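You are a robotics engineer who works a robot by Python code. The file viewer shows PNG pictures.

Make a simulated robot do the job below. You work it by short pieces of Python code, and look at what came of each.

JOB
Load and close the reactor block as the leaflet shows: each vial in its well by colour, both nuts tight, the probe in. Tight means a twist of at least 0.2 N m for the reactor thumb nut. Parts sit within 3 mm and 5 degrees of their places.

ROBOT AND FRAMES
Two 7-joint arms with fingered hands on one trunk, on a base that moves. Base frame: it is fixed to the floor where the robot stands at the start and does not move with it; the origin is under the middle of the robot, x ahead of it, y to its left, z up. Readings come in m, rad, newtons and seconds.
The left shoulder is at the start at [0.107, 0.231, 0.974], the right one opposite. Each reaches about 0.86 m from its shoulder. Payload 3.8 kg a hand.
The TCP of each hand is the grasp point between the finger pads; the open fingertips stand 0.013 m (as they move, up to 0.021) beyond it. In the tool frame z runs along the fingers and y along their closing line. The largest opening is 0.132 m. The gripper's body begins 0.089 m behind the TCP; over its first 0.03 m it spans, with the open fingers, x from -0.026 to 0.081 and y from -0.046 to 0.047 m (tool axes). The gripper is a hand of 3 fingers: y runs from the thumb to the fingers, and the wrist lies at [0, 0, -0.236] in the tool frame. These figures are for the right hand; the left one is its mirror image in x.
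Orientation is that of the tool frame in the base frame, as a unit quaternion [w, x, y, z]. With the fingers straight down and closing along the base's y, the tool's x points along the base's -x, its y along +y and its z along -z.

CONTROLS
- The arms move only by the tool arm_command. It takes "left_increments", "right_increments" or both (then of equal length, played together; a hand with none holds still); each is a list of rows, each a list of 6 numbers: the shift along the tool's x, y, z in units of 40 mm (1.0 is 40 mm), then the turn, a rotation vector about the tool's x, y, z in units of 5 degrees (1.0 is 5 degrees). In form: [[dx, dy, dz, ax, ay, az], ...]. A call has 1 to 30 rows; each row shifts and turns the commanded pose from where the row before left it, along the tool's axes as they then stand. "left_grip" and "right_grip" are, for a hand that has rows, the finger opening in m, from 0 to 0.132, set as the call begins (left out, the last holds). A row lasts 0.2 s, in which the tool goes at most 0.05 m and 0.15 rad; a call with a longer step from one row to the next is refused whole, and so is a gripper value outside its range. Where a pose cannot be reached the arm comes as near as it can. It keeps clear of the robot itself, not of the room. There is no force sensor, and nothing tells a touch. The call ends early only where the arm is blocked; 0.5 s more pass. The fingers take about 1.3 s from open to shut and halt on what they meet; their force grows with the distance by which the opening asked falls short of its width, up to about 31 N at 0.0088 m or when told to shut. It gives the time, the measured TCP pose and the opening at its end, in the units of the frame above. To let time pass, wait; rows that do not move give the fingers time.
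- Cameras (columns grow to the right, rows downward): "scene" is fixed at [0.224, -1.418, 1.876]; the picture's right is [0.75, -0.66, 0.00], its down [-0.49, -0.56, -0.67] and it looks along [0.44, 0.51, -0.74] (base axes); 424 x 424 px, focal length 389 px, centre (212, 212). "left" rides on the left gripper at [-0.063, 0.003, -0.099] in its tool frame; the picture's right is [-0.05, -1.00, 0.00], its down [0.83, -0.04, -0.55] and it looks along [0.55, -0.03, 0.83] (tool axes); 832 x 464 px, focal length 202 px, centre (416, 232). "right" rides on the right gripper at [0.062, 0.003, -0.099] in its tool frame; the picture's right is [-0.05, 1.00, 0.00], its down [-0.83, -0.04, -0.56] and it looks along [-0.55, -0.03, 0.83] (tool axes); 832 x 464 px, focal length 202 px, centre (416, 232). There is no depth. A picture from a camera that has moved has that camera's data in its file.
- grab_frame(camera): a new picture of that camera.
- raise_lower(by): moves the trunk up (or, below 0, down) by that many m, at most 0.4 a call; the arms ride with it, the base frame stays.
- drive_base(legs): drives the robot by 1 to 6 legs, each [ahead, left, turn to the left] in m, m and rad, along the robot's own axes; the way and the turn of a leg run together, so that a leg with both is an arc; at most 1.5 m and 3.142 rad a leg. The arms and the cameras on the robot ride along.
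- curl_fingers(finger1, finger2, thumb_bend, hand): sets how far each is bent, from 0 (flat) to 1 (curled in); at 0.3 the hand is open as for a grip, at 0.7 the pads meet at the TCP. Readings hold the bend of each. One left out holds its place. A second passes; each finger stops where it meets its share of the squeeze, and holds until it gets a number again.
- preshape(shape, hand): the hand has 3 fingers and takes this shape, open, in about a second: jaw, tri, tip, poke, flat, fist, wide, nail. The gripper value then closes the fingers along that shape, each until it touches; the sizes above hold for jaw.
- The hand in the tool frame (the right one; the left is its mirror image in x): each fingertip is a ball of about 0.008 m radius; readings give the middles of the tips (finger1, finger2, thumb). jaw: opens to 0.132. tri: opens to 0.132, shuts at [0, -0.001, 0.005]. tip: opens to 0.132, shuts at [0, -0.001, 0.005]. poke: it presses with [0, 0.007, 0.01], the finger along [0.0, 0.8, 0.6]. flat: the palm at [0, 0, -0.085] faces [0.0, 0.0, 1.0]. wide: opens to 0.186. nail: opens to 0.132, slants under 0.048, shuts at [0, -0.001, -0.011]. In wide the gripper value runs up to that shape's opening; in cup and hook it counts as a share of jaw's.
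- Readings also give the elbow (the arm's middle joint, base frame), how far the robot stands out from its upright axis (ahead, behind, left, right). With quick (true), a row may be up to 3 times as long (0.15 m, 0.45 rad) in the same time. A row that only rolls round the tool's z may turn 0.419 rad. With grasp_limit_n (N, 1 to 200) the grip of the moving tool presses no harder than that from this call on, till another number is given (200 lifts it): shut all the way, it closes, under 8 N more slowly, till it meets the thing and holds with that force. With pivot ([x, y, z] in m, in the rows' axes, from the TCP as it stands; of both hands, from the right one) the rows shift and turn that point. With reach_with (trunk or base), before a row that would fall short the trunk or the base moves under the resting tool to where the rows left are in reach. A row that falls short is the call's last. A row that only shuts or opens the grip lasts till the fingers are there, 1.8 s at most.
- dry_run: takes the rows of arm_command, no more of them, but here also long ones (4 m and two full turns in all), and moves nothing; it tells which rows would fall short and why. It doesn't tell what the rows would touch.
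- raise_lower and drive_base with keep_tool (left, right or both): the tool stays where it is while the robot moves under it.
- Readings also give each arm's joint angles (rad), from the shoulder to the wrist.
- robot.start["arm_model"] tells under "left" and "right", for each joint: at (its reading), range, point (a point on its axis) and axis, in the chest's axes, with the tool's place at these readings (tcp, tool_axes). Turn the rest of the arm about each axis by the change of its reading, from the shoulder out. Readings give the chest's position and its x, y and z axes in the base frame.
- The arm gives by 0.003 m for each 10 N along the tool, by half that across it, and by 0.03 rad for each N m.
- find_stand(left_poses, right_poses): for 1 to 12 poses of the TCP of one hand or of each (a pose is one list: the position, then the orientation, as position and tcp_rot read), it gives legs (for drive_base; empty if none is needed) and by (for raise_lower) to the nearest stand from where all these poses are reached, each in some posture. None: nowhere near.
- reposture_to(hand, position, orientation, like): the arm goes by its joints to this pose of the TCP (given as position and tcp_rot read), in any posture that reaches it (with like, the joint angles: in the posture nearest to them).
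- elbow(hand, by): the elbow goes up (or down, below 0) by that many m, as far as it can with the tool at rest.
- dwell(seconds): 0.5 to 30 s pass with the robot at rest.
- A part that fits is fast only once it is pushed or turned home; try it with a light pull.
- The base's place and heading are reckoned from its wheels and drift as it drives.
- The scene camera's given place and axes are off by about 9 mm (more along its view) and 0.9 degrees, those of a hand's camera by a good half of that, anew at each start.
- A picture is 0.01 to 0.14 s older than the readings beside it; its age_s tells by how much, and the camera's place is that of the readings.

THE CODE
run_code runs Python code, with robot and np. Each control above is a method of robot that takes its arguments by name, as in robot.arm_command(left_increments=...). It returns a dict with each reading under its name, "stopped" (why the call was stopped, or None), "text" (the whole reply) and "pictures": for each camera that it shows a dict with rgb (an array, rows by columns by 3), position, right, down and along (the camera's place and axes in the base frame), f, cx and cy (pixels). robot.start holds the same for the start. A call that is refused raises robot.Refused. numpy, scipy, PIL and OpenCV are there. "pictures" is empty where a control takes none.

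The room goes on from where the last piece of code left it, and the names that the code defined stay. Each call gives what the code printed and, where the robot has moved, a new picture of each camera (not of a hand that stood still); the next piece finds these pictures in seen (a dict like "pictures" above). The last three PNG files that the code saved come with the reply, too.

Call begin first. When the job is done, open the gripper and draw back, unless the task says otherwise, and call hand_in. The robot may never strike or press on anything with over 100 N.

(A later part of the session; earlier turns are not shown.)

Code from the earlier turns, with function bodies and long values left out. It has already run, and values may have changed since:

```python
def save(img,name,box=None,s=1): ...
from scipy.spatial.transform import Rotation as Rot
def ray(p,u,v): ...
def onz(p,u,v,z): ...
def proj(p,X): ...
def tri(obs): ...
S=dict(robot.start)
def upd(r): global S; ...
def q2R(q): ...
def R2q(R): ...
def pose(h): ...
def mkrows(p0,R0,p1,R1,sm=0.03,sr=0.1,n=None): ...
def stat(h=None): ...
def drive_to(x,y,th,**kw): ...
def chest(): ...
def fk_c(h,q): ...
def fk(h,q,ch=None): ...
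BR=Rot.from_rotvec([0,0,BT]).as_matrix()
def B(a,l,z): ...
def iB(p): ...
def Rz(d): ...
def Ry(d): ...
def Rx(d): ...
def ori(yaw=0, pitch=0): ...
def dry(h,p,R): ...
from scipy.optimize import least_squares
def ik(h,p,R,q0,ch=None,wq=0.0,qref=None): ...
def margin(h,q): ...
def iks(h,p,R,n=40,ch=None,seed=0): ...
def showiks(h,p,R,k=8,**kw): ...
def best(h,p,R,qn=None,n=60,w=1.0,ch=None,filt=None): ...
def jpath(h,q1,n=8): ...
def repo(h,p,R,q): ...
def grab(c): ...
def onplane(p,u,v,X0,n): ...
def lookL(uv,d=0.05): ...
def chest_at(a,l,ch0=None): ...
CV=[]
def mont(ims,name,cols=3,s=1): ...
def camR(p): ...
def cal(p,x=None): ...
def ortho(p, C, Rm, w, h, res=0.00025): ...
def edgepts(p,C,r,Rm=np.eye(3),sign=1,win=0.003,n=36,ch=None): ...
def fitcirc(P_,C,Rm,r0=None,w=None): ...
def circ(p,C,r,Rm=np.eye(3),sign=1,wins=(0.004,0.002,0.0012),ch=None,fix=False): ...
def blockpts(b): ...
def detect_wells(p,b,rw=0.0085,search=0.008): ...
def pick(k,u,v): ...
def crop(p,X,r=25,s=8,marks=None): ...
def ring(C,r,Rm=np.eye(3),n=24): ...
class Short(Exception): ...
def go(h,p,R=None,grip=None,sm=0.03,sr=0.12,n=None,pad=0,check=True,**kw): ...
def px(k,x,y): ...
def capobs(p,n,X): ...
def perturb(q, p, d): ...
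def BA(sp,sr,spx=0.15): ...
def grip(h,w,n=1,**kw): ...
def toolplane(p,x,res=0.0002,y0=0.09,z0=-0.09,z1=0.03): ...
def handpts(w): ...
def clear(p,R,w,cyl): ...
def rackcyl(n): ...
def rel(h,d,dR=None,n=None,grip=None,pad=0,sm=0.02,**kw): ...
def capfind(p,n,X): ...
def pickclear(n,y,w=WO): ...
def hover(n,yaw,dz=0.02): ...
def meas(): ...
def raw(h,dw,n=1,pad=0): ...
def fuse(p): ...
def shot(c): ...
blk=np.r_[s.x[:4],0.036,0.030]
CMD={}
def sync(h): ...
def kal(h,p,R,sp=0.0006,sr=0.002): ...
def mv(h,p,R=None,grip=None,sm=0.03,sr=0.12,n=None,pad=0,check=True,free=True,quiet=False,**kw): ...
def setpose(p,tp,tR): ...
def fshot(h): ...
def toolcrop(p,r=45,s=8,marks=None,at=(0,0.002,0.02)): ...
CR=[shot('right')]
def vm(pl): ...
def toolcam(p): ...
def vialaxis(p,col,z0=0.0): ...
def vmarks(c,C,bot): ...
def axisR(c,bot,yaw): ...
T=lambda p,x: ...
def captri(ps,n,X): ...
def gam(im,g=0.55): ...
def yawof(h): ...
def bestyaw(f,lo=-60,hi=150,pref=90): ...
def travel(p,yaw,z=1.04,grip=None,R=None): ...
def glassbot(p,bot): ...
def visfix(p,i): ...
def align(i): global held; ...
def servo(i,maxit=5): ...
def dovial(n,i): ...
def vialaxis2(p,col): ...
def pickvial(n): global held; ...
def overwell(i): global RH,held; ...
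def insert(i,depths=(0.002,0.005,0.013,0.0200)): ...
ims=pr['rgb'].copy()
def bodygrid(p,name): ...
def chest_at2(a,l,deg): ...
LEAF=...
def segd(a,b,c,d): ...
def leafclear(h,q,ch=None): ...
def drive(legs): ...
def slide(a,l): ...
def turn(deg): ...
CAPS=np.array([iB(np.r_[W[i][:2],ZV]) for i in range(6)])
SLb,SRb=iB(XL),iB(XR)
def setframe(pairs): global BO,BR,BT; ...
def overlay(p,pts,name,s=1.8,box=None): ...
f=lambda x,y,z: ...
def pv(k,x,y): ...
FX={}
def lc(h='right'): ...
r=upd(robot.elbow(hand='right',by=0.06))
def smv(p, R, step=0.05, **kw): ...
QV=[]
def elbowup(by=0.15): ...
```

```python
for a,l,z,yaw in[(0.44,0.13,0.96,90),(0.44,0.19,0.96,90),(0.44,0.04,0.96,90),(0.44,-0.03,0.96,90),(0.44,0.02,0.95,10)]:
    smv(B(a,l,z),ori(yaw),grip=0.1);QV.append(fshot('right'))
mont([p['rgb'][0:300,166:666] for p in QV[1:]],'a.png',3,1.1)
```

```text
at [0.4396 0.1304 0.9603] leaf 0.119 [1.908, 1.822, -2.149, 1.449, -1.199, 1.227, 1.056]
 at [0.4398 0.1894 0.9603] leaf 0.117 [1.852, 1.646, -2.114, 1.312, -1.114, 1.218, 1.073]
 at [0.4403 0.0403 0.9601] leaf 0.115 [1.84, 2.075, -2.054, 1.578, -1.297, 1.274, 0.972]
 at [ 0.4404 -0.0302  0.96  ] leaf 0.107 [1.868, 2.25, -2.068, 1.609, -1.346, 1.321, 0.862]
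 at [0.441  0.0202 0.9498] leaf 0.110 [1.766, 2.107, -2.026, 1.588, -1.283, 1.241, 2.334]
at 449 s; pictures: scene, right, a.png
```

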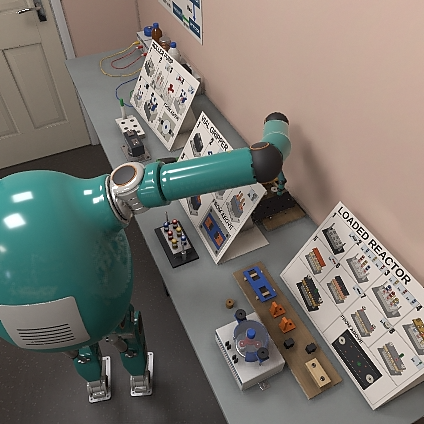

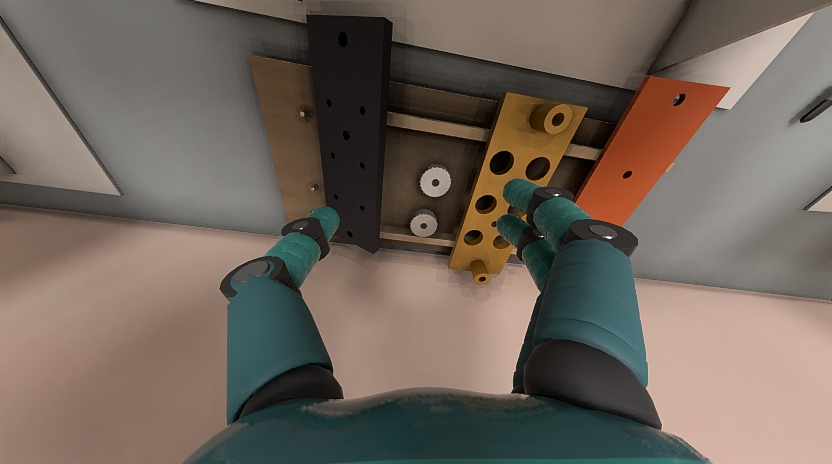

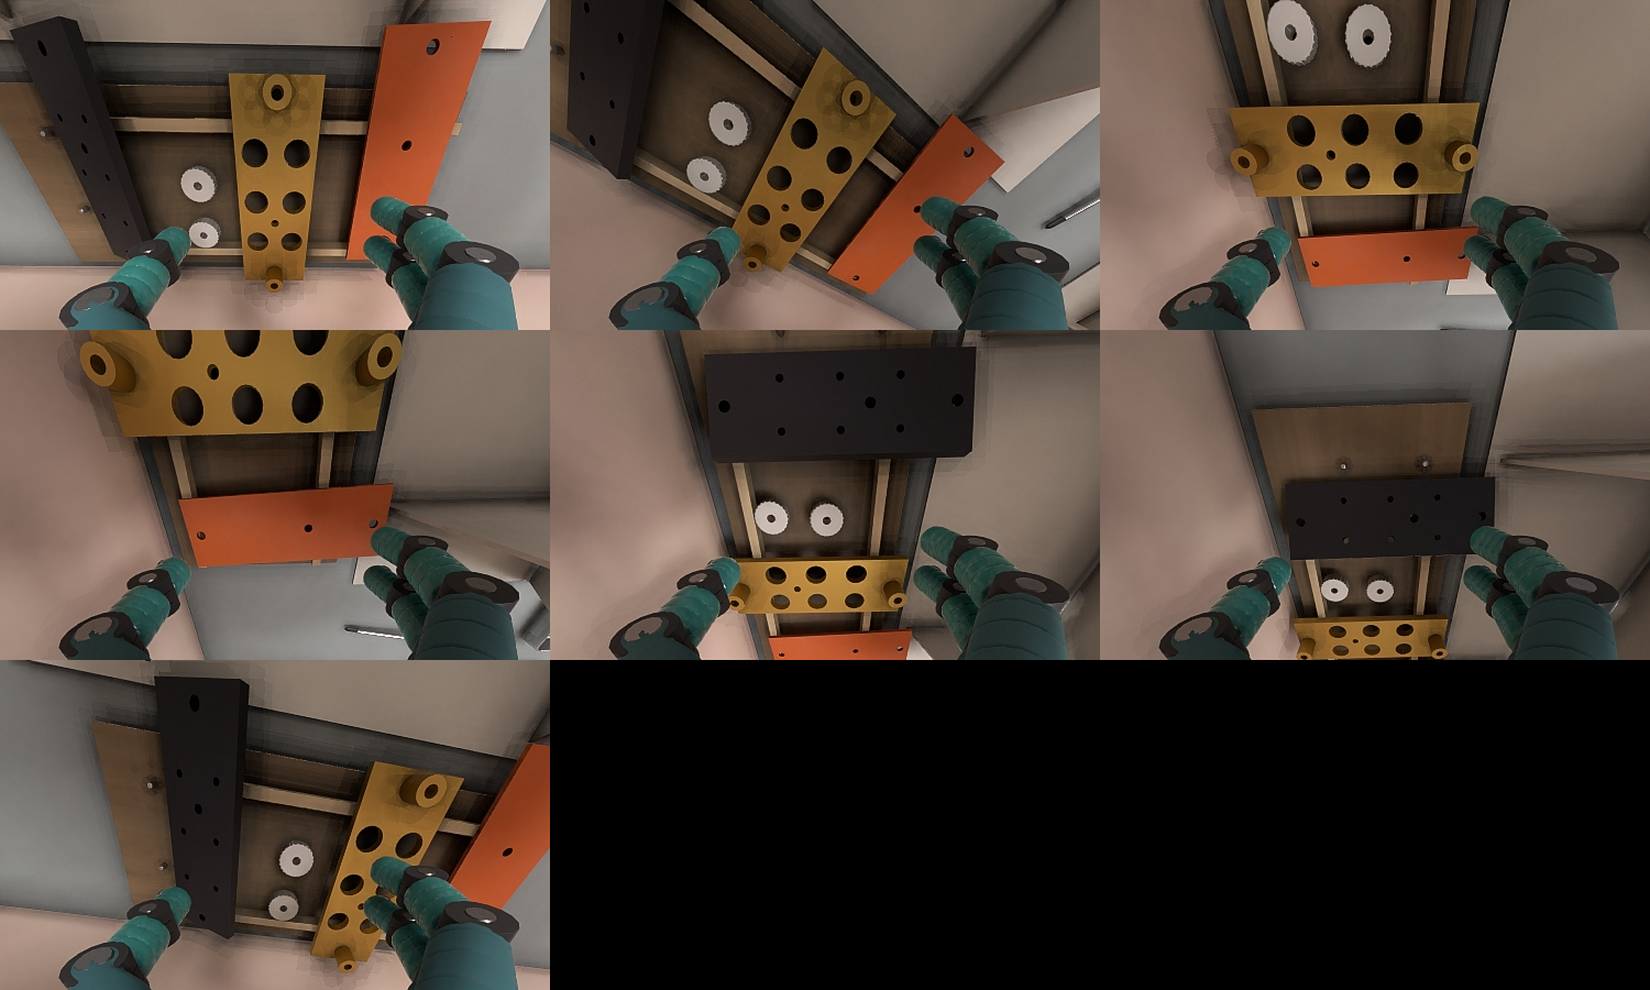

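```python
def visible(p,X,m=8):
    u,v=proj(cal(p),X)
    if not(m<u<832-m and m<v<300): return False
    g=p['rgb'][int(v)-m:int(v)+m+1,int(u)-m:int(u)+m+1].astype(int)
    return ((g[...,1]>g[...,0]+15)&(g[...,2]>g[...,0]+12)).mean()<0.02
def ctri(ps,X,r,sign=1,Rm=np.eye(3),ch=None,wins=(0.003,0.0015,0.001),it=3):
    for k in range(it):
        obs=[];rs=[]
        for p in ps:
            if not visible(p,X): continue
            c,rr,e=circ(cal(p),X,r,Rm,sign,wins=wins,ch=ch)
            if e<0.0003 and abs(rr-r)<0.0012: obs.append((cal(p),*proj(cal(p),c)));rs.append(rr)
        if len(obs)<2: return X,0,[]
        X,e=tri(obs)
    return X,np.median(rs),np.round(e,4)
GH={}
gc=(FX['g_far']+FX['g_near'])/2;gy=np.arctan2(*(FX['g_far']-FX['g_near'])[1::-1]);Rg=Rz(np.degrees(gy))
for x in(-0.036,0,0.036):
    for y in(-0.015,0.015):
        X,r,e=ctri(QV,B(*(np.r_[gc[:2],0.8944]+Rg@[x,y,0])),0.009);GH[(x,y)]=X;print('gold',x,y,iB(X),'%.4f'%r,e)
for n,r0,sg in[('g_far',0.0035,1),('g_near',0.0035,1),('g_probe',0.003,1),('m_far',0.0035,1),('m_probe',0.003,1),('m_near',0.0035,1),('n_far',0.003,1),('n_near',0.003,1)]:
    X,r,e=ctri(QV,B(*FX[n]),r0,sg,ch=[1,0,0],wins=(0.002,0.0015,0.001));print(n,iB(X),'%.4f'%r,e);FX[n]=iB(X)
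for n in('n_far','n_near'):
    X,r,e=ctri(QV,B(*FX[n]),0.014,-1);print(n,'outer',iB(X),'%.4f'%r,e)
def qv(k,x,y): kk=k-1;return (cal(QV[k]),166+(x-550*(kk%3))/1.1,(y-330*(kk//3))/1.1)
LH={}
for n,o in {'near':[(1,42,48),(5,957,400),(7,194,703)],'far':[(5,724,406),(6,1300,522),(7,202,917)],'probe':[(1,85,148),(5,870,402),(6,1414,518),(7,199,809)],
  'R1':[(5,900,374),(6,1438,497),(7,179,773)],'L1':[(5,900,429),(6,1438,538),(7,216,781)],'R3':[(5,779,378),(6,1345,500),(7,187,877)],'L3':[(5,781,431),(6,1345,540),(7,216,889)]}.items():
    X,e=tri([qv(*a) for a in o]);LH[n]=X;print('lid',n,iB(X),np.round(e,4))
save(gam(QV[7]['rgb'],0.6),'a.png',(240,0,500,280),4.5)
save(gam(QV[5]['rgb'],0.6),'b.png',(290,0,570,280),4.5)
```

```text
gold -0.036 -0.015 [0.4159 0.0828 0.8948] 0.0092 [0.0008 0.0008 0.0014 0.0009 0.0003 0.0005 0.0004]
gold -0.036 0.015 [0.4169 0.1129 0.8944] 0.0093 [0.0007 0.0008 0.0019 0.0008 0.0009 0.0004 0.0005 0.0005]
gold 0 -0.015 [0.4517 0.0818 0.8949] 0.0092 [0.0008 0.0009 0.0017 0.0009 0.0002 0.0003 0.0004]
gold 0 0.015 [0.4528 0.1118 0.8945] 0.0093 [0.0006 0.0008 0.002  0.0008 0.0009 0.0005 0.0004]
gold 0.036 -0.015 [0.4876 0.0807 0.8949] 0.0092 [0.0007 0.0009 0.0019 0.0009 0.0001 0.0001 0.0004]
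gold 0.036 0.015 [0.4887 0.1108 0.8946] 0.0092 [0.0006 0.0009 0.0023 0.0008 0.0009 0.0003 0.0003 0.0003]
g_far [0.5221 0.0949 0.9147] 0.0035 [0.0006 0.0009 0.0023 0.0006 0.0008 0.0002 0.0002 0.0003]
g_near [0.3824 0.099  0.9143] 0.0036 [0.0007 0.0008 0.0014 0.0008 0.0008 0.0005 0.0007 0.0005]
g_probe [0.4704 0.0963 0.8946] 0.0032 [0.0007 0.0008 0.0021 0.0008 0.0009 0.0003 0.0005]
m_far [0.5015 0.193  0.8908] 0.0035 [0.0003 0.0004 0.0003 0.0006]
m_probe [0.4135 0.1916 0.8905] 0.0032 [0.0004 0.0006 0.0006 0.0005 0.0005 0.0007]
m_near [0.3615 0.1902 0.8912] 0.0035 [0.0005 0.0006 0.0008 0.0008 0.0008]
n_far [0.4843 0.0317 0.8879] 0.0033 [0.0007 0.0009 0.0017 0.0008 0.0002 0.0002 0.0003]
n_near [0.4401 0.0356 0.8877] 0.0033 [0.0008 0.0009 0.0014 0.0007 0.0003 0.0003 0.0005]
n_far outer [0.4842 0.0318 0.8878] 0.0131 [0.0007 0.0009 0.0017 0.0008 0.0002 0.0001 0.0003]
n_near outer [0.44   0.0356 0.8877] 0.0130 [0.0008 0.0009 0.0014 0.0007 0.0004 0.0003 0.0003]
lid near [ 0.359  -0.0345  0.8943] [0.0005 0.0002 0.0006]
lid far [ 0.4992 -0.0388  0.8923] [0.0003 0.0008 0.0006]
lid probe [ 0.4108 -0.0364  0.8926] [0.0006 0.0003 0.0004 0.0007]
lid R1 [ 0.3919 -0.0494  0.8845] [0.0002 0.0001 0.0001]
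lid L1 [ 0.3926 -0.0222  0.8999] [0.0003 0.0001 0.0003]
lid R3 [ 0.4642 -0.0511  0.8854] [0.0003 0.0006 0.0004]
lid L3 [ 0.4654 -0.0245  0.8993] [0.0002 0.0002 0.0001]
at 449 s; pictures: a.png, b.png
```

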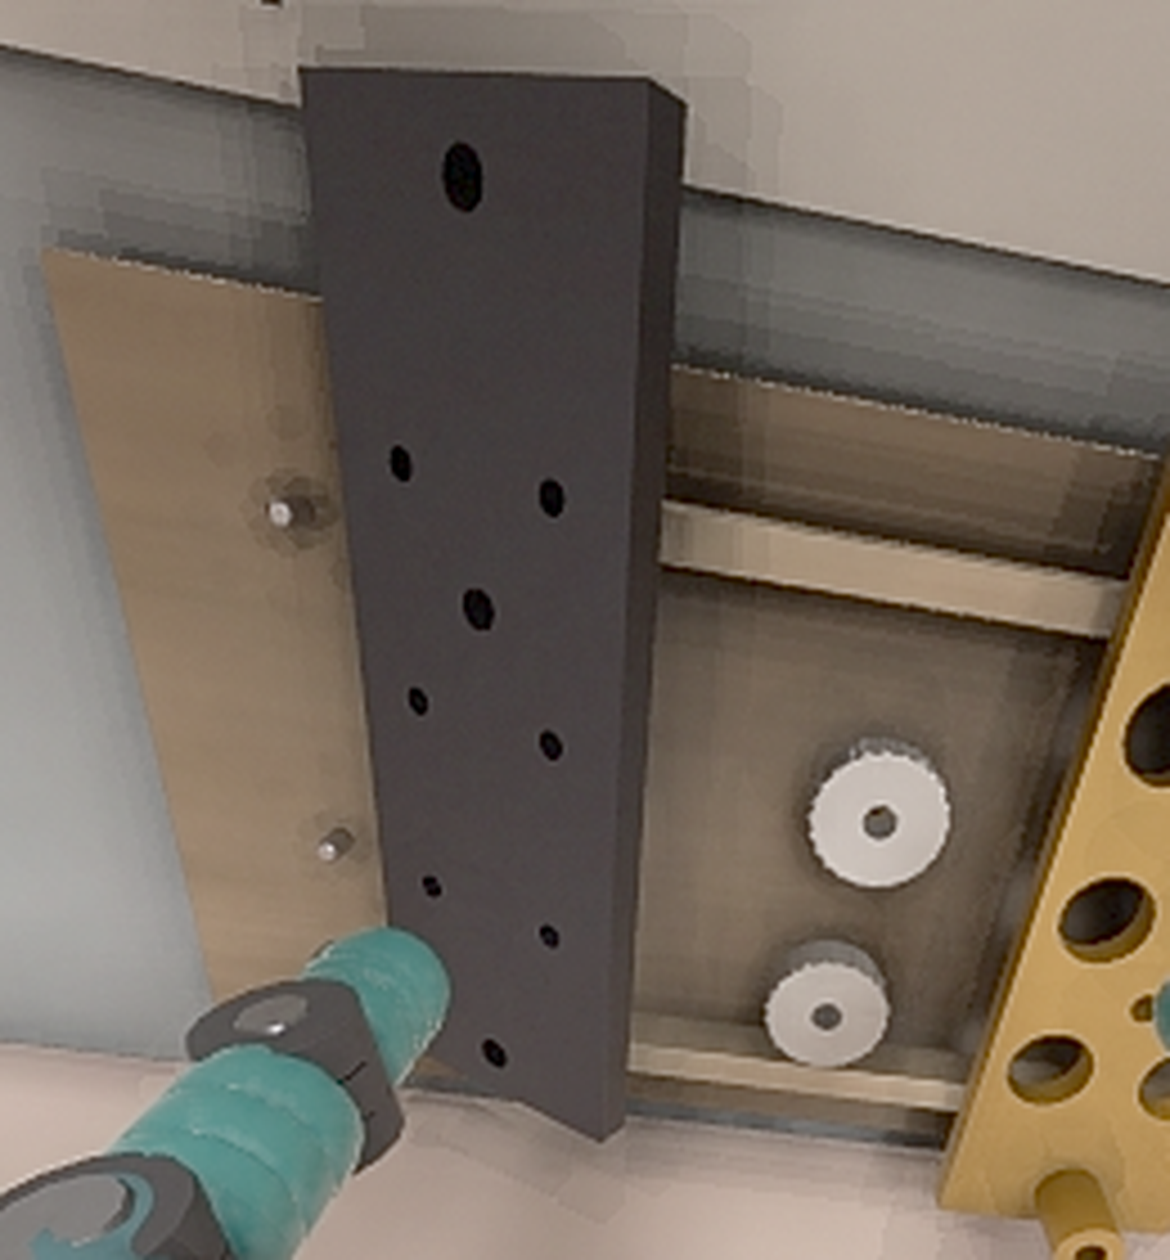

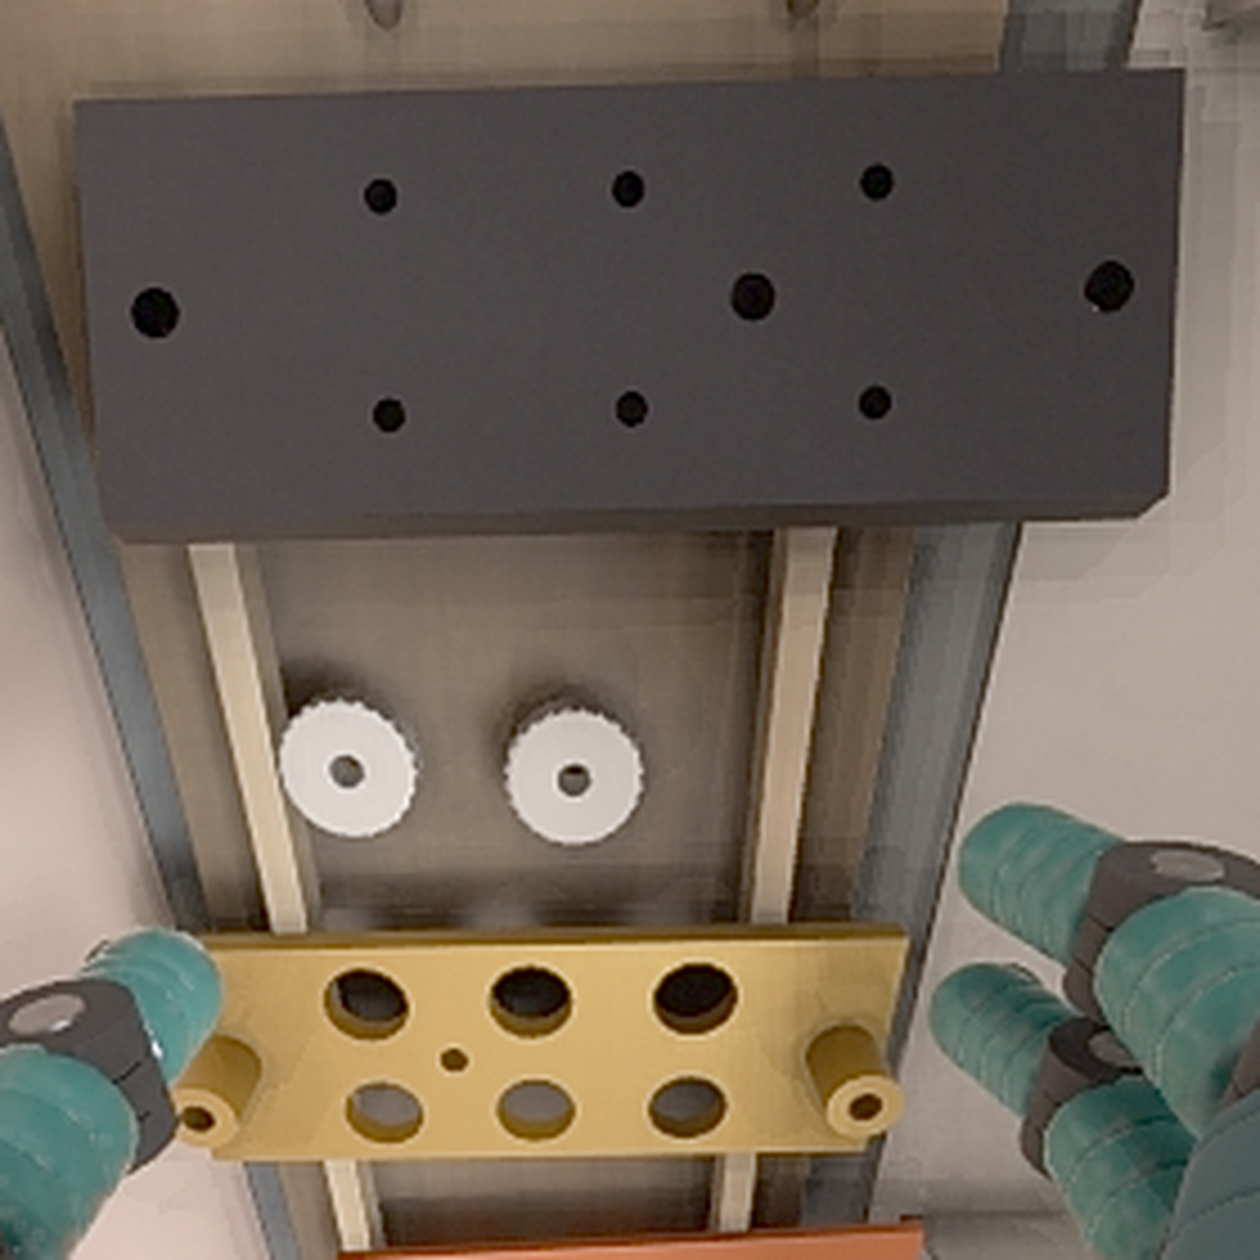

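```python
def platepts(C,Rm,L=0.16,Wd=0.056,t=0.006,n=12):
    out=[]
    for z in(0,-t):
        s=np.linspace(-1,1,n)
        for e in([(x*L/2,y*Wd/2,z) for x in s for y in(-1,1)],[(x*L/2,y*Wd/2,z) for y in s[::2] for x in(-1,1)]): out.append(C+np.array(e)@Rm.T)
    return out
GC=np.mean(list(GH.values()),0);gyaw=np.degrees(np.arctan2(*(FX['g_far']-FX['g_near'])[1::-1]));print(iB(GC),gyaw)
Rg=BR@Rz(gyaw)
mont([crop(QV[k],GC,110,4,platepts(GC,Rg)) for k in(3,5)],'a.png',2)
smv(GC+[0,0,0.06],ori(gyaw),grip=0.066)
for sh in('tip','jaw'):
    upd(robot.preshape(shape=sh,hand='right'))
    for w in(0.056,0.066): grip('right',w);print(sh,S['right_grip_width'],S['right_fingertips'])
```

```text
[0.4523 0.0968 0.8947] -1.696447203189031
 at [0.4523 0.0972 0.9548] leaf 0.119 [1.735, 1.892, -1.988, 1.449, -1.206, 1.232, 2.592]
tip 0.0552 [[0.0113, 0.0351, 0.0057], [-0.012, 0.035, 0.0051], [-0.0002, -0.0369, 0.0046]]
tip 0.0646 [[0.0119, 0.0397, 0.0042], [-0.0121, 0.0393, 0.0046], [-0.001, -0.0416, 0.0044]]
jaw 0.0547 [[0.0119, 0.035, 0.0043], [-0.0122, 0.0361, 0.0054], [-0.0004, -0.0359, 0.0044]]
jaw 0.0645 [[0.0124, 0.0403, 0.005], [-0.0119, 0.0391, 0.0052], [-0.0002, -0.0421, 0.0041]]
at 458 s; pictures: scene, right, a.png
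```

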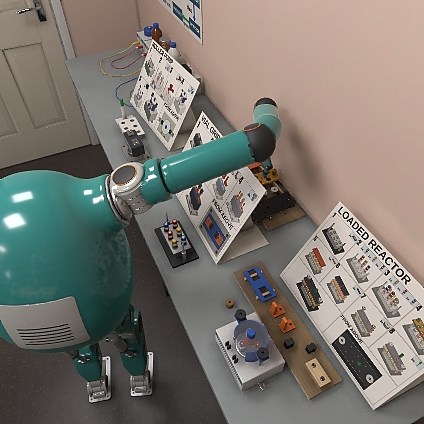

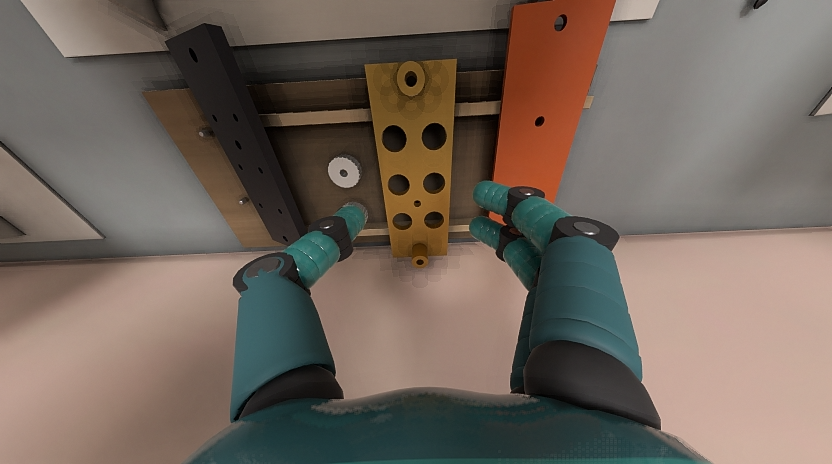

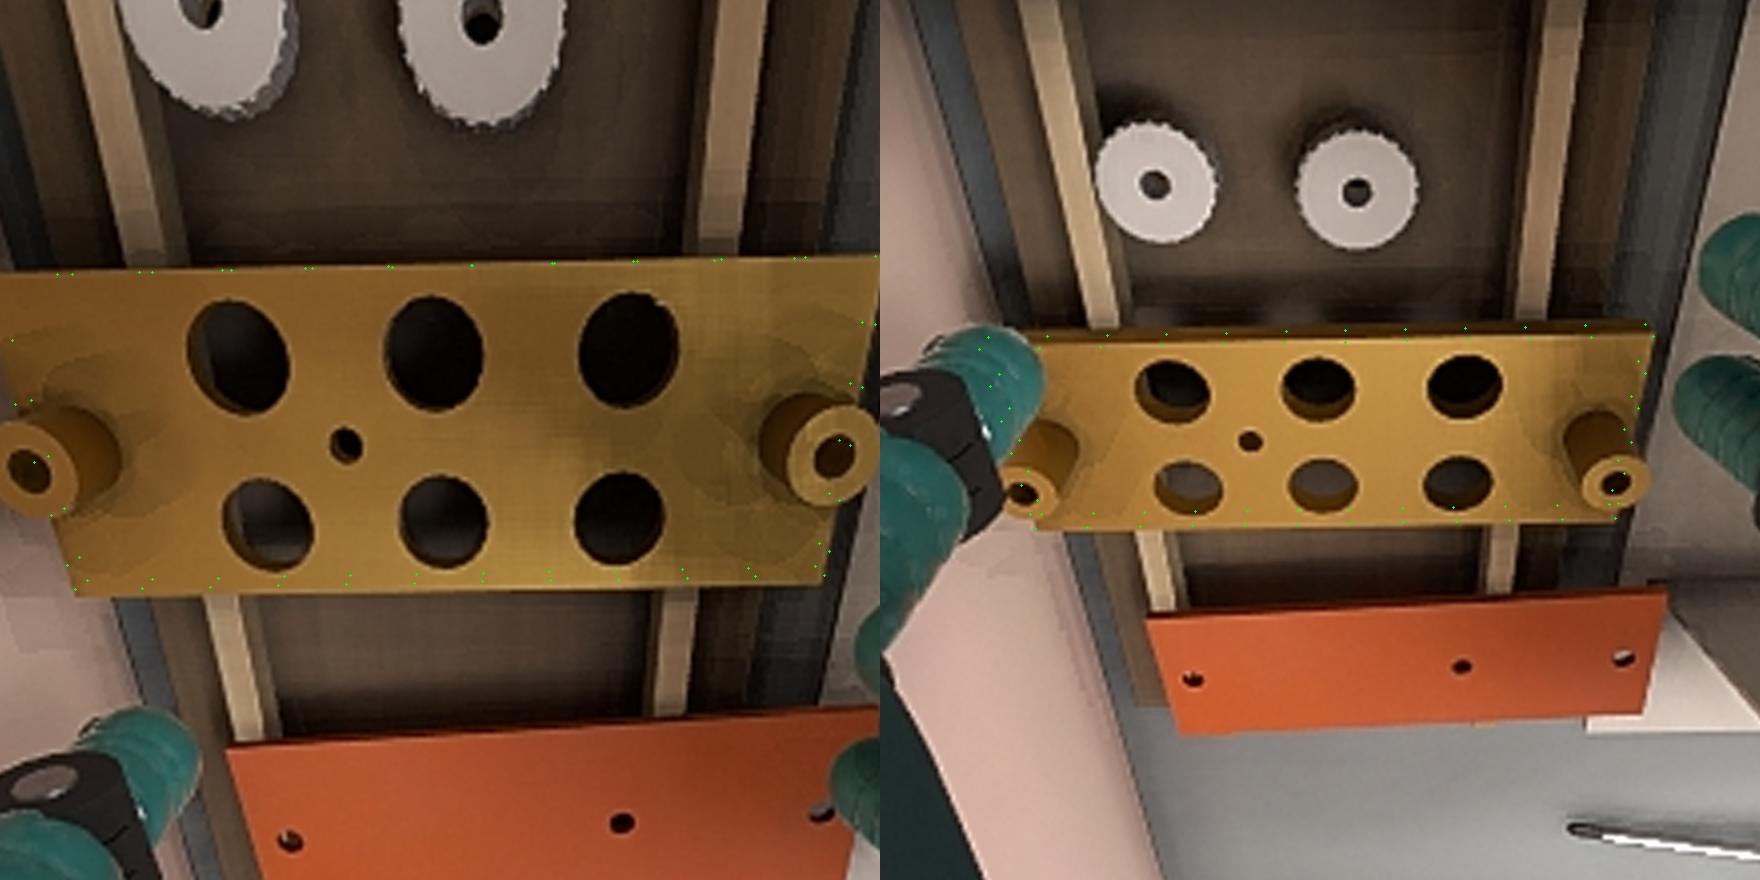

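```python
GHL=np.array([(x,y,0) for x in(-0.036,0,0.036) for y in(-0.015,0.015)])
def fitplate(p,C,Rm,holes,free='xyyaw',it=3,wins=(0.003,0.0015,0.001),verbose=False):
    # holes: list of (local xyz, r, sign). p: calibrated camera dict
    for k in range(it):
        obs=[]
        for loc,r,sg in holes:
            X=C+Rm@np.array(loc)
            u,v=proj(p,X)
            if not(5<u<827 and 5<v<380): continue
            E,g=edgepts(p,X,r,Rm,sg,min(wins[k],r*0.8),n=36,ch=[1,0,0]);ok=g>max(0.35*np.median(g),0.25)
            uv=proj(p,E);px_=p['rgb'][np.clip(uv[:,1].astype(int),0,463),np.clip(uv[:,0].astype(int),0,831)].astype(int)
            ok&=~((px_[:,1]>px_[:,0]+8)&(px_[:,2]>px_[:,0]+4))
            if ok.sum()>10: obs.append((np.array(loc),r,np.array([ray(p,*w)[1] for w in uv[ok]])))
        o=np.array(p['position'])
        def unpack(x):
            if free=='xyyaw': return C+Rm@[x[0],x[1],0],Rm@Rot.from_rotvec([0,0,x[2]]).as_matrix()
            return C+Rm@x[:3],Rm@Rot.from_rotvec(x[3:6]).as_matrix()
        def res(x):
            C2,R2_=unpack(x);out=[]
            for loc,r,D in obs:
                X=C2+R2_@loc;t=((X-o)@R2_[:,2])/(D@R2_[:,2]);out.append((np.linalg.norm(o+D*t[:,None]-X,axis=1)-r)*0.12/t)
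            return np.concatenate(out)
        s=least_squares(res,np.zeros(3 if free=='xyyaw' else 6),loss='cauchy',f_scale=0.00015,x_scale=0.001)
        C,Rm=unpack(s.x)
    if verbose: print('  holes',len(obs),'med res %.5f'%np.median(np.abs(s.fun)))
    return C,Rm
GOLD=[(h,0.00925,1) for h in GHL]+[((0.018,0,0),0.0032,1),((0.07,0,0.0198),0.0035,1),((-0.07,0,0.0198),0.0035,1)]
def yawd(Rm): M=BR.T@Rm;return np.degrees(np.arctan2(M[1,0],M[0,0]))
def holemarks(C,Rm,H): return [ring(C+Rm@np.array(l),r,Rm) for l,r,s_ in H]
grip('right',0.068)
smv(GC+Rg@[0.005,0,0.022],ori(gyaw));p=fshot('right')
C1,R1_=fitplate(cal(p),GC,Rg,GOLD,verbose=True);print(BR.T@(C1-GC),yawd(R1_))
C2,R2_=fitplate(cal(p),GC,Rg,GOLD,'all',verbose=True);print(BR.T@(C2-GC),yawd(R2_),BR.T@R2_[:,2])
smv(C1+R1_@[0.005,0,0.001],ori(yawd(R1_)),sm=0.006);p=fshot('right')
C2,R2_=fitplate(cal(p),GC,Rg,GOLD,'all',verbose=True);print(BR.T@(C2-GC),yawd(R2_),BR.T@R2_[:,2],p['tR'].T@(C2-p['tp']))
save(crop(p,p['tp'],130,4,holemarks(C2,R2_,GOLD)),'a.png')
```

```text
at [0.457  0.0969 0.9166] leaf 0.104 [1.66, 1.812, -2.072, 1.4, -1.136, 1.101, 2.55]
  holes 9 med res 0.00007
[ 0.0001 -0.0008  0.    ] -1.811315210964191
  holes 9 med res 0.00006
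[ 0.     -0.0008  0.0003] -1.8223726899559949 [0.0007 0.0005 1.    ]
 at [0.4574 0.0957 0.8959] leaf 0.093 [1.58, 1.82, -2.009, 1.41, -1.134, 1.058, 2.545]
  holes 9 med res 0.00009
[-0.0002  0.      0.0003] -1.8900156131707246 [0.0007 0.0011 1.    ] [0.0053 0.0011 0.0011]
at 461 s; pictures: scene, right, a.png
```

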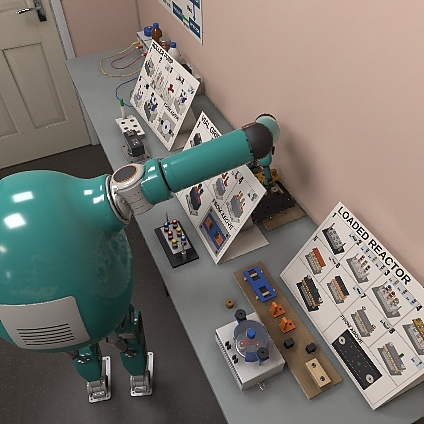

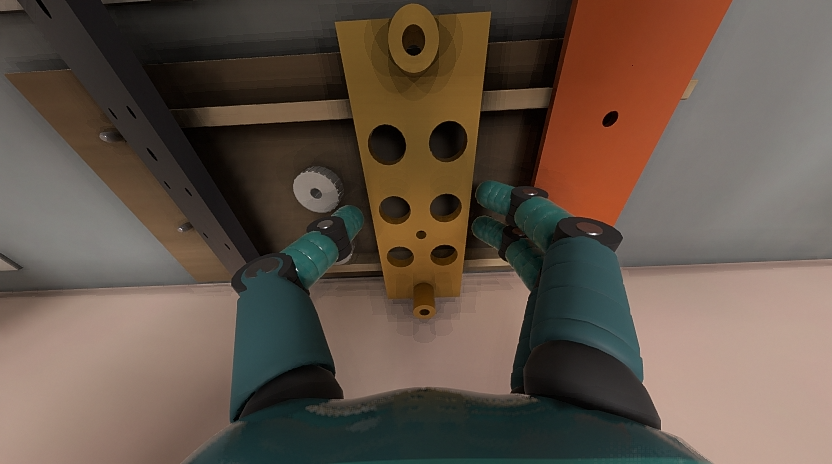

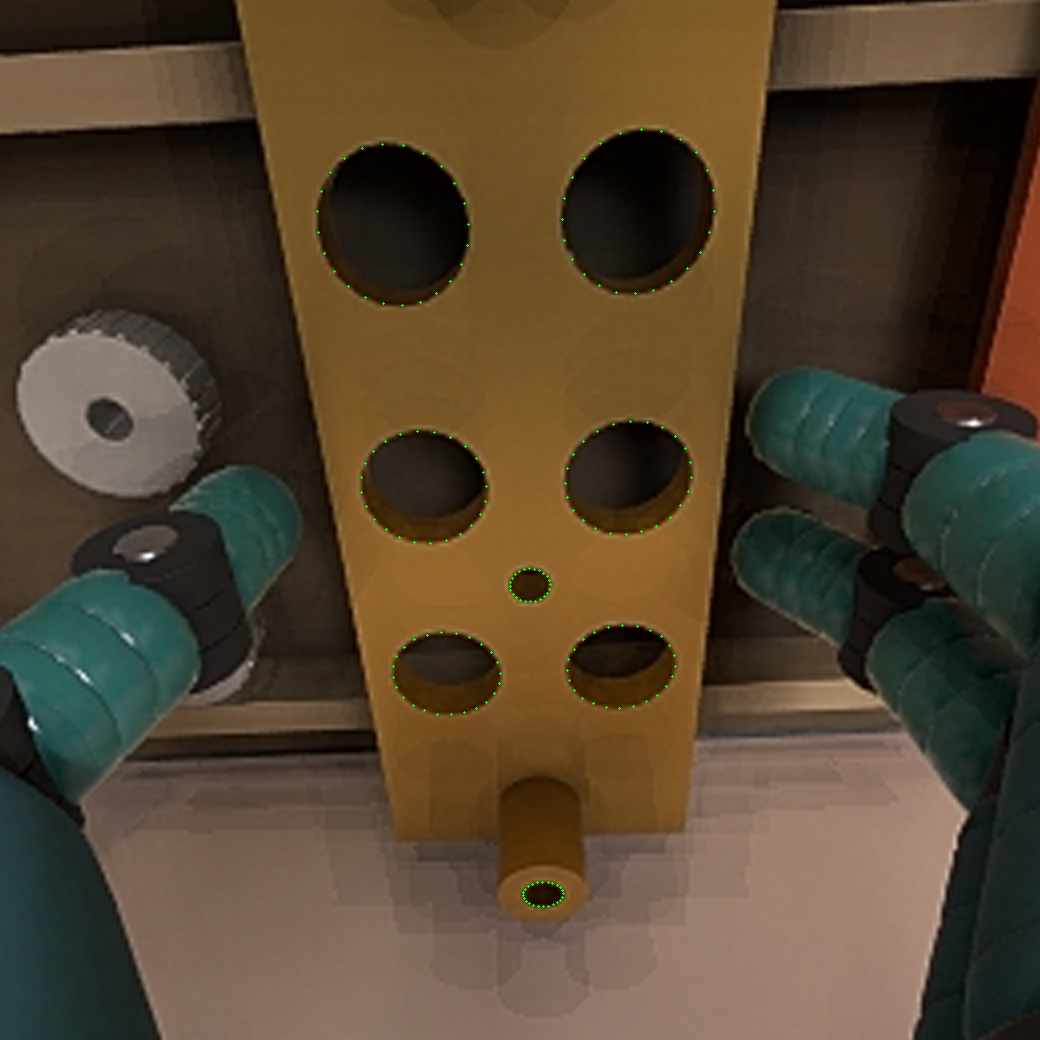

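```python
Ct,Rt_=p['tR'].T@(C2-p['tp']),p['tR'].T@R2_
def inhand(H,h='right'):
    global Ct,Rt_
    p=shot(h);Ct,Rt_=fitplate(toolcam(p),Ct,Rt_,H,'all',verbose=True)
    print('  in hand',Ct,'normal',Rt_[:,2],'x',Rt_[:,0],'grip',S[h+'_grip_width']);return p
grip('right',0.0,grasp_limit_n=15);print(S['right_fingertips']);p=inhand(GOLD)
mv('right',CMD['right'][0]+[0,0,0.012],sm=0.004);p=inhand(GOLD)
upd(robot.dwell(seconds=1.5));p=inhand(GOLD)
```

```text
[[0.0124, 0.0352, 0.0054], [-0.0117, 0.0349, 0.0053], [0.0003, -0.0346, 0.0041]]
  holes 9 med res 0.00008
  in hand [0.0049 0.0003 0.0008] normal [ 0.0004  0.0029 -1.    ] x [-1.     -0.0029 -0.0004] grip 0.0533
  holes 9 med res 0.00008
  in hand [0.0049 0.0003 0.0011] normal [ 0.0097  0.01   -0.9999] x [-0.9999 -0.0025 -0.0097] grip 0.0533
  holes 9 med res 0.00008
  in hand [0.0049 0.0003 0.0011] normal [ 0.0098  0.009  -0.9999] x [-0.9999 -0.0025 -0.0099] grip 0.0533
at 464 s; pictures: scene, right
```

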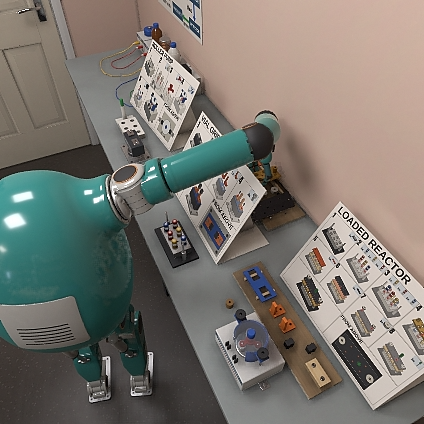

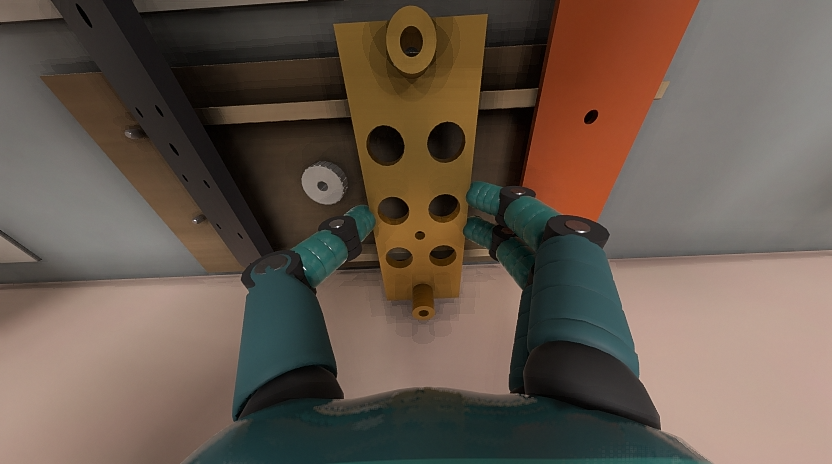

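```python
smv(B(0.447,0.097,0.96),ori(0),sm=0.015);smv(B(0.447,0.097,1.19),ori(0),step=0.08,sm=0.02);p=inhand(GOLD)
smv(B(0.33,0.12,1.19),ori(20),step=0.08,sm=0.02);smv(B(0.17,0.18,1.19),ori(180),step=0.1,sm=0.02);p=inhand(GOLD)
# old-frame stud data
BO0=np.array([0.567,-0.733,0]);BR0=Rot.from_rotvec([0,0,-0.257]).as_matrix()
Cb0=BO0+BR0@blk[:3];Rb0=BR0@Rz(np.degrees(blk[3]))
ims=[]
for sgn in(1,-1):
    for p_ in(CV[0],CV[5],CV[10],CR[0],CR[-1]):
        a=Cb0+Rb0@[0,sgn*0.07,0];up=lambda z:np.r_[a[:2],z]
        ims.append(crop(p_,up(0.93),42,4,[ring(up(0.950),0.002,n=10),ring(up(0.9445),0.003,n=10),ring(up(0.905),0.007,n=14)]))
mont(ims,'a.png',5)
```

```text
at [0.4469 0.0967 0.9599] leaf 0.120 [1.674, 1.918, -1.892, 1.484, -1.225, 1.255, 2.59]
 at [0.447  0.0969 1.1901] leaf 0.143 [1.922, 1.857, -1.428, 1.178, -1.401, 1.981, 2.538]
  holes 9 med res 0.00010
  in hand [0.0049 0.0003 0.001 ] normal [ 0.0136  0.0101 -0.9999] x [-0.9999 -0.0017 -0.0136] grip 0.0533
Traceback (most recent call last):
  File "code78", line 3, in <module>
    smv(B(0.33,0.12,1.19),ori(20),step=0.08,sm=0.02);smv(B(0.17,0.18,1.19),ori(180),step=0.1,sm=0.02);p=inhand(GOLD)
    ~~~^^^^^^^^^^^^^^^^^^^^^^^^^^^^^^^^^^^^^^^^^^^^^
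  File "code71", line 9, in smv
    if c<0.078: raise Short('leaflet %.3f'%c)
                ^^^^^^^^^^^^^^^^^^^^^^^^^^^^^
Short: leaflet 0.064
at 471 s; pictures: scene, right
```

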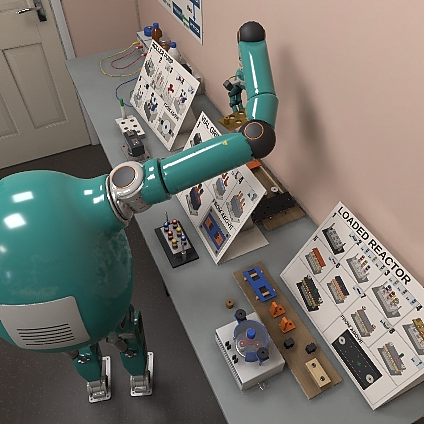

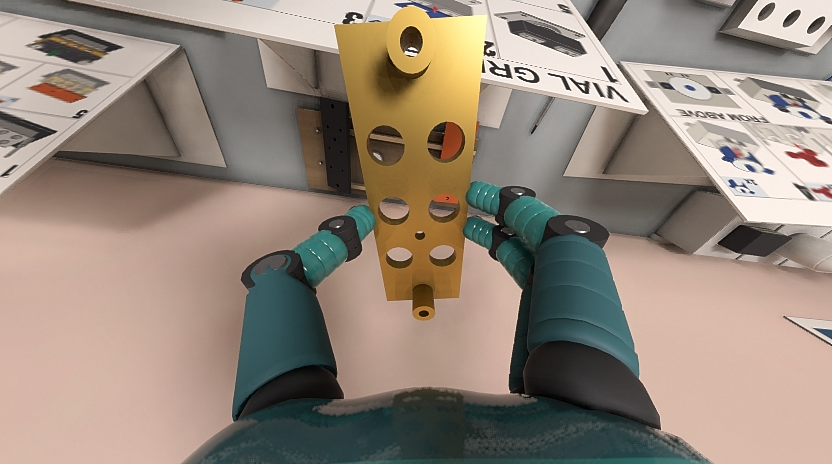

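```python
print(iB(CMD['right'][0]),S['right_joint angles'])
def over(p,R,**kw):
    p0,R0=CMD['right'];rv=Rot.from_matrix(R0.T@R).as_rotvec();n=max(1,int(np.ceil(max(np.linalg.norm(p-p0)/0.12,np.linalg.norm(rv)/1.0))))
    for k in range(1,n+1): mv('right',p0+(p-p0)*k/n,R0@Rot.from_rotvec(rv*k/n).as_matrix(),sm=0.02,sr=0.1,**kw)
    print(' at',iB(CMD['right'][0]),'elbow',iB(S['right_elbow']),S['right_joint angles'])
over(B(0.30,0.16,1.18),ori(90));over(B(0.16,0.24,1.17),ori(200));p=inhand(GOLD)
BO0=np.array([0.567,-0.733,0]);BR0=Rot.from_rotvec([0,0,-0.257]).as_matrix()
Cb0=BO0+BR0@blk[:3];Rb0=BR0@Rz(np.degrees(blk[3]))
ims=[]
for sgn in(1,-1):
    for p_ in(CV[0],CV[5],CV[10],CR[0],CR[-1]):
        a=Cb0+Rb0@[0,sgn*0.07,0];up=lambda z:np.r_[a[:2],z]
        ims.append(crop(p_,up(0.93),42,4,[ring(up(0.950),0.002,n=10),ring(up(0.9445),0.003,n=10),ring(up(0.905),0.007,n=14)]))
mont(ims,'a.png',5)
```

```text
[0.3887 0.109  1.1895] [1.918, 1.93, -1.384, 1.464, -1.309, 1.974, 2.599]
 at [0.2994 0.1597 1.1807] elbow [ 0.2692 -0.1166  1.3053] [1.862, 1.873, -1.274, 1.735, -1.19, 1.925, 1.56]
 at [0.1598 0.2394 1.1703] elbow [ 0.2733 -0.0205  1.3162] [1.904, 1.583, -1.206, 1.932, -1.091, 1.838, 0.15]
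  holes 9 med res 0.00014
  in hand [ 0.0049 -0.0003  0.0013] normal [ 0.0197 -0.0019 -0.9998] x [-0.9998 -0.0023 -0.0197] grip 0.0532
at 479 s; pictures: scene, right, a.png
```

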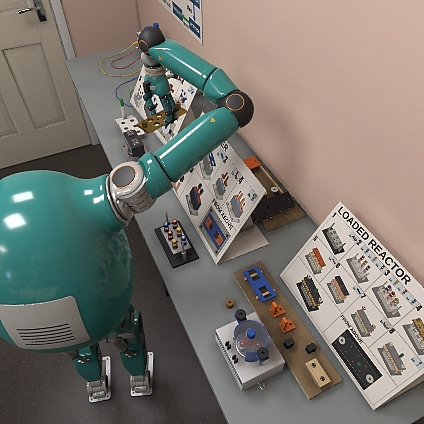

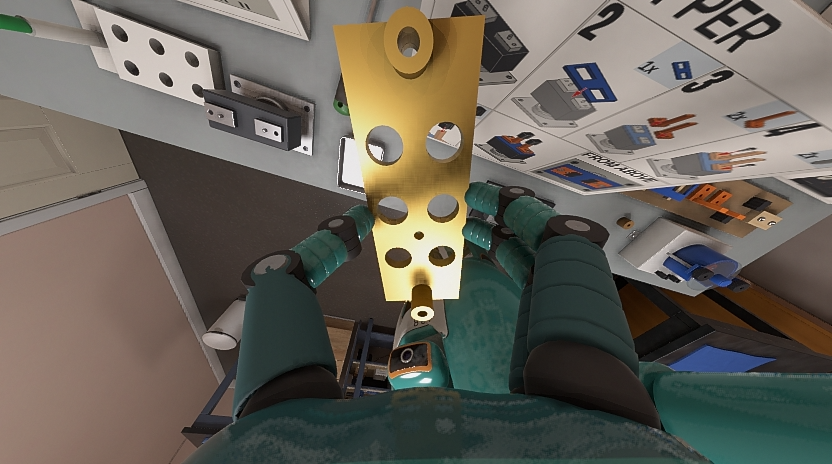

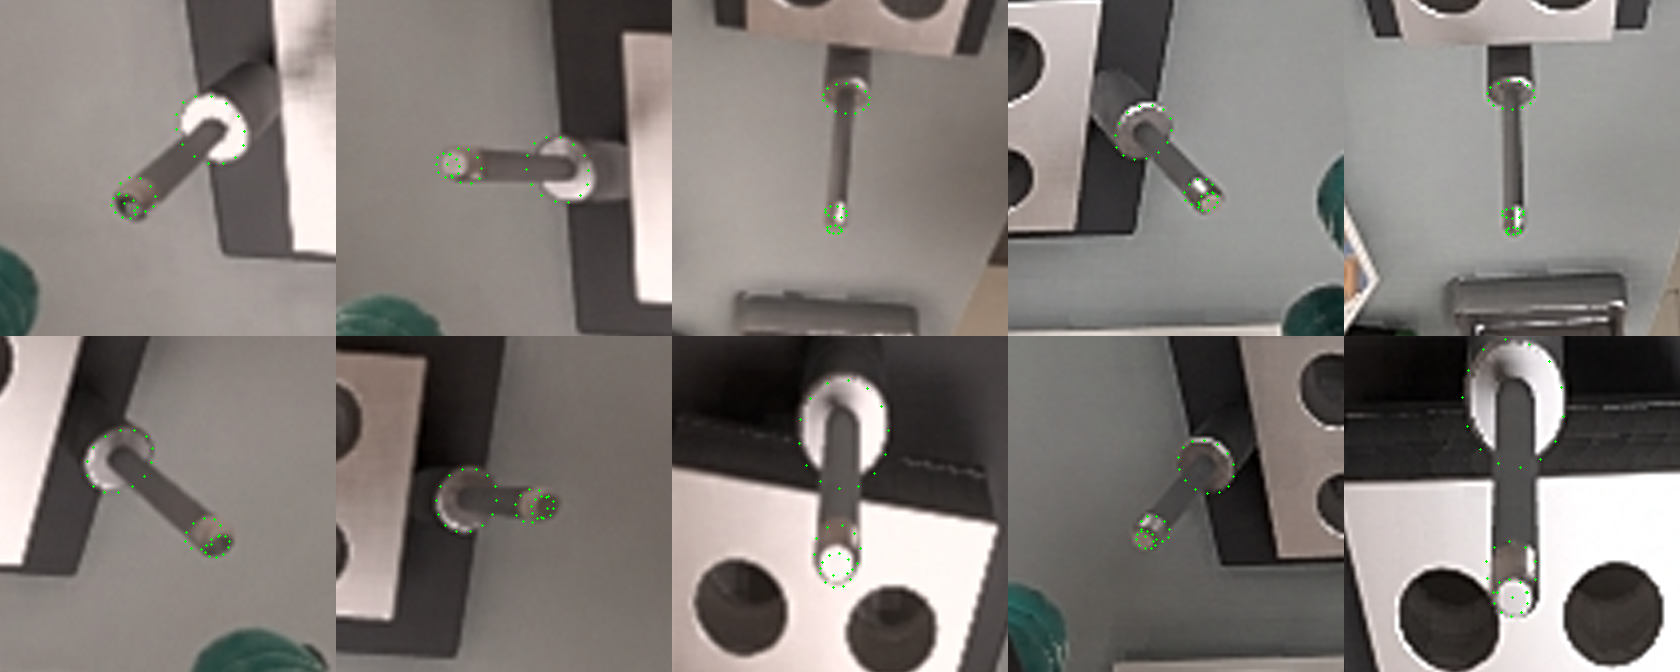

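```python
grip('right',0.0,grasp_limit_n=22)
def tofront():
    slide(-0.36,0.06);turn(0);slide(-0.34,0.12)
tofront();p=inhand(GOLD);stat()
mv('left',B(0.05,0.2,1.1),ori(0),grip=0.132);mv('left',B(0.06,0.0,1.03),ori(0))
p=fshot('left');overlay(p,[B(*x) for x in CAPS]+[B(*SLb),B(*SRb)],'a.png',5,(300,70,540,220))
```

```text
base [-0.3619  0.0592  0.    ] 69.7354771941744
base [-0.3632  0.0613  0.    ] -1.8269514176654273
base [-0.3408  0.1204  0.    ] -2.056134535717757
  holes 9 med res 0.00011
  in hand [ 0.0052 -0.      0.0014] normal [ 0.0218 -0.0033 -0.9998] x [-0.9998 -0.0007 -0.0218] grip 0.0525
left p [ 0.6633 -0.3035  1.1985] z [ 0.004  -0.0005 -1.    ] y [0.2519 0.9677 0.0005] grip 0.1321 elb [0.5411, -0.0636, 1.2945] q [1.679, 1.628, -0.812, 1.984, -1.021, 1.993, -0.637]
right p [ 0.5381 -0.9295  1.1703] z [ 0.0011  0.0017 -1.    ] y [-0.9039 -0.4277 -0.0017] grip 0.0525 elb [0.2878, -1.0647, 1.3129] q [1.902, 1.583, -1.204, 1.93, -1.091, 1.836, 0.141]
t 486.2 base [0.2643, -0.5309, -0.266] chest [0.2557, -0.528, 1.1789] trunk [-0.475, 0.007] out [0.428, 0.28, 0.59, 0.58]
  mv err [-0.0013  0.0014  0.0033] deg 0.4
at 490 s; pictures: scene, right, left, a.png
```

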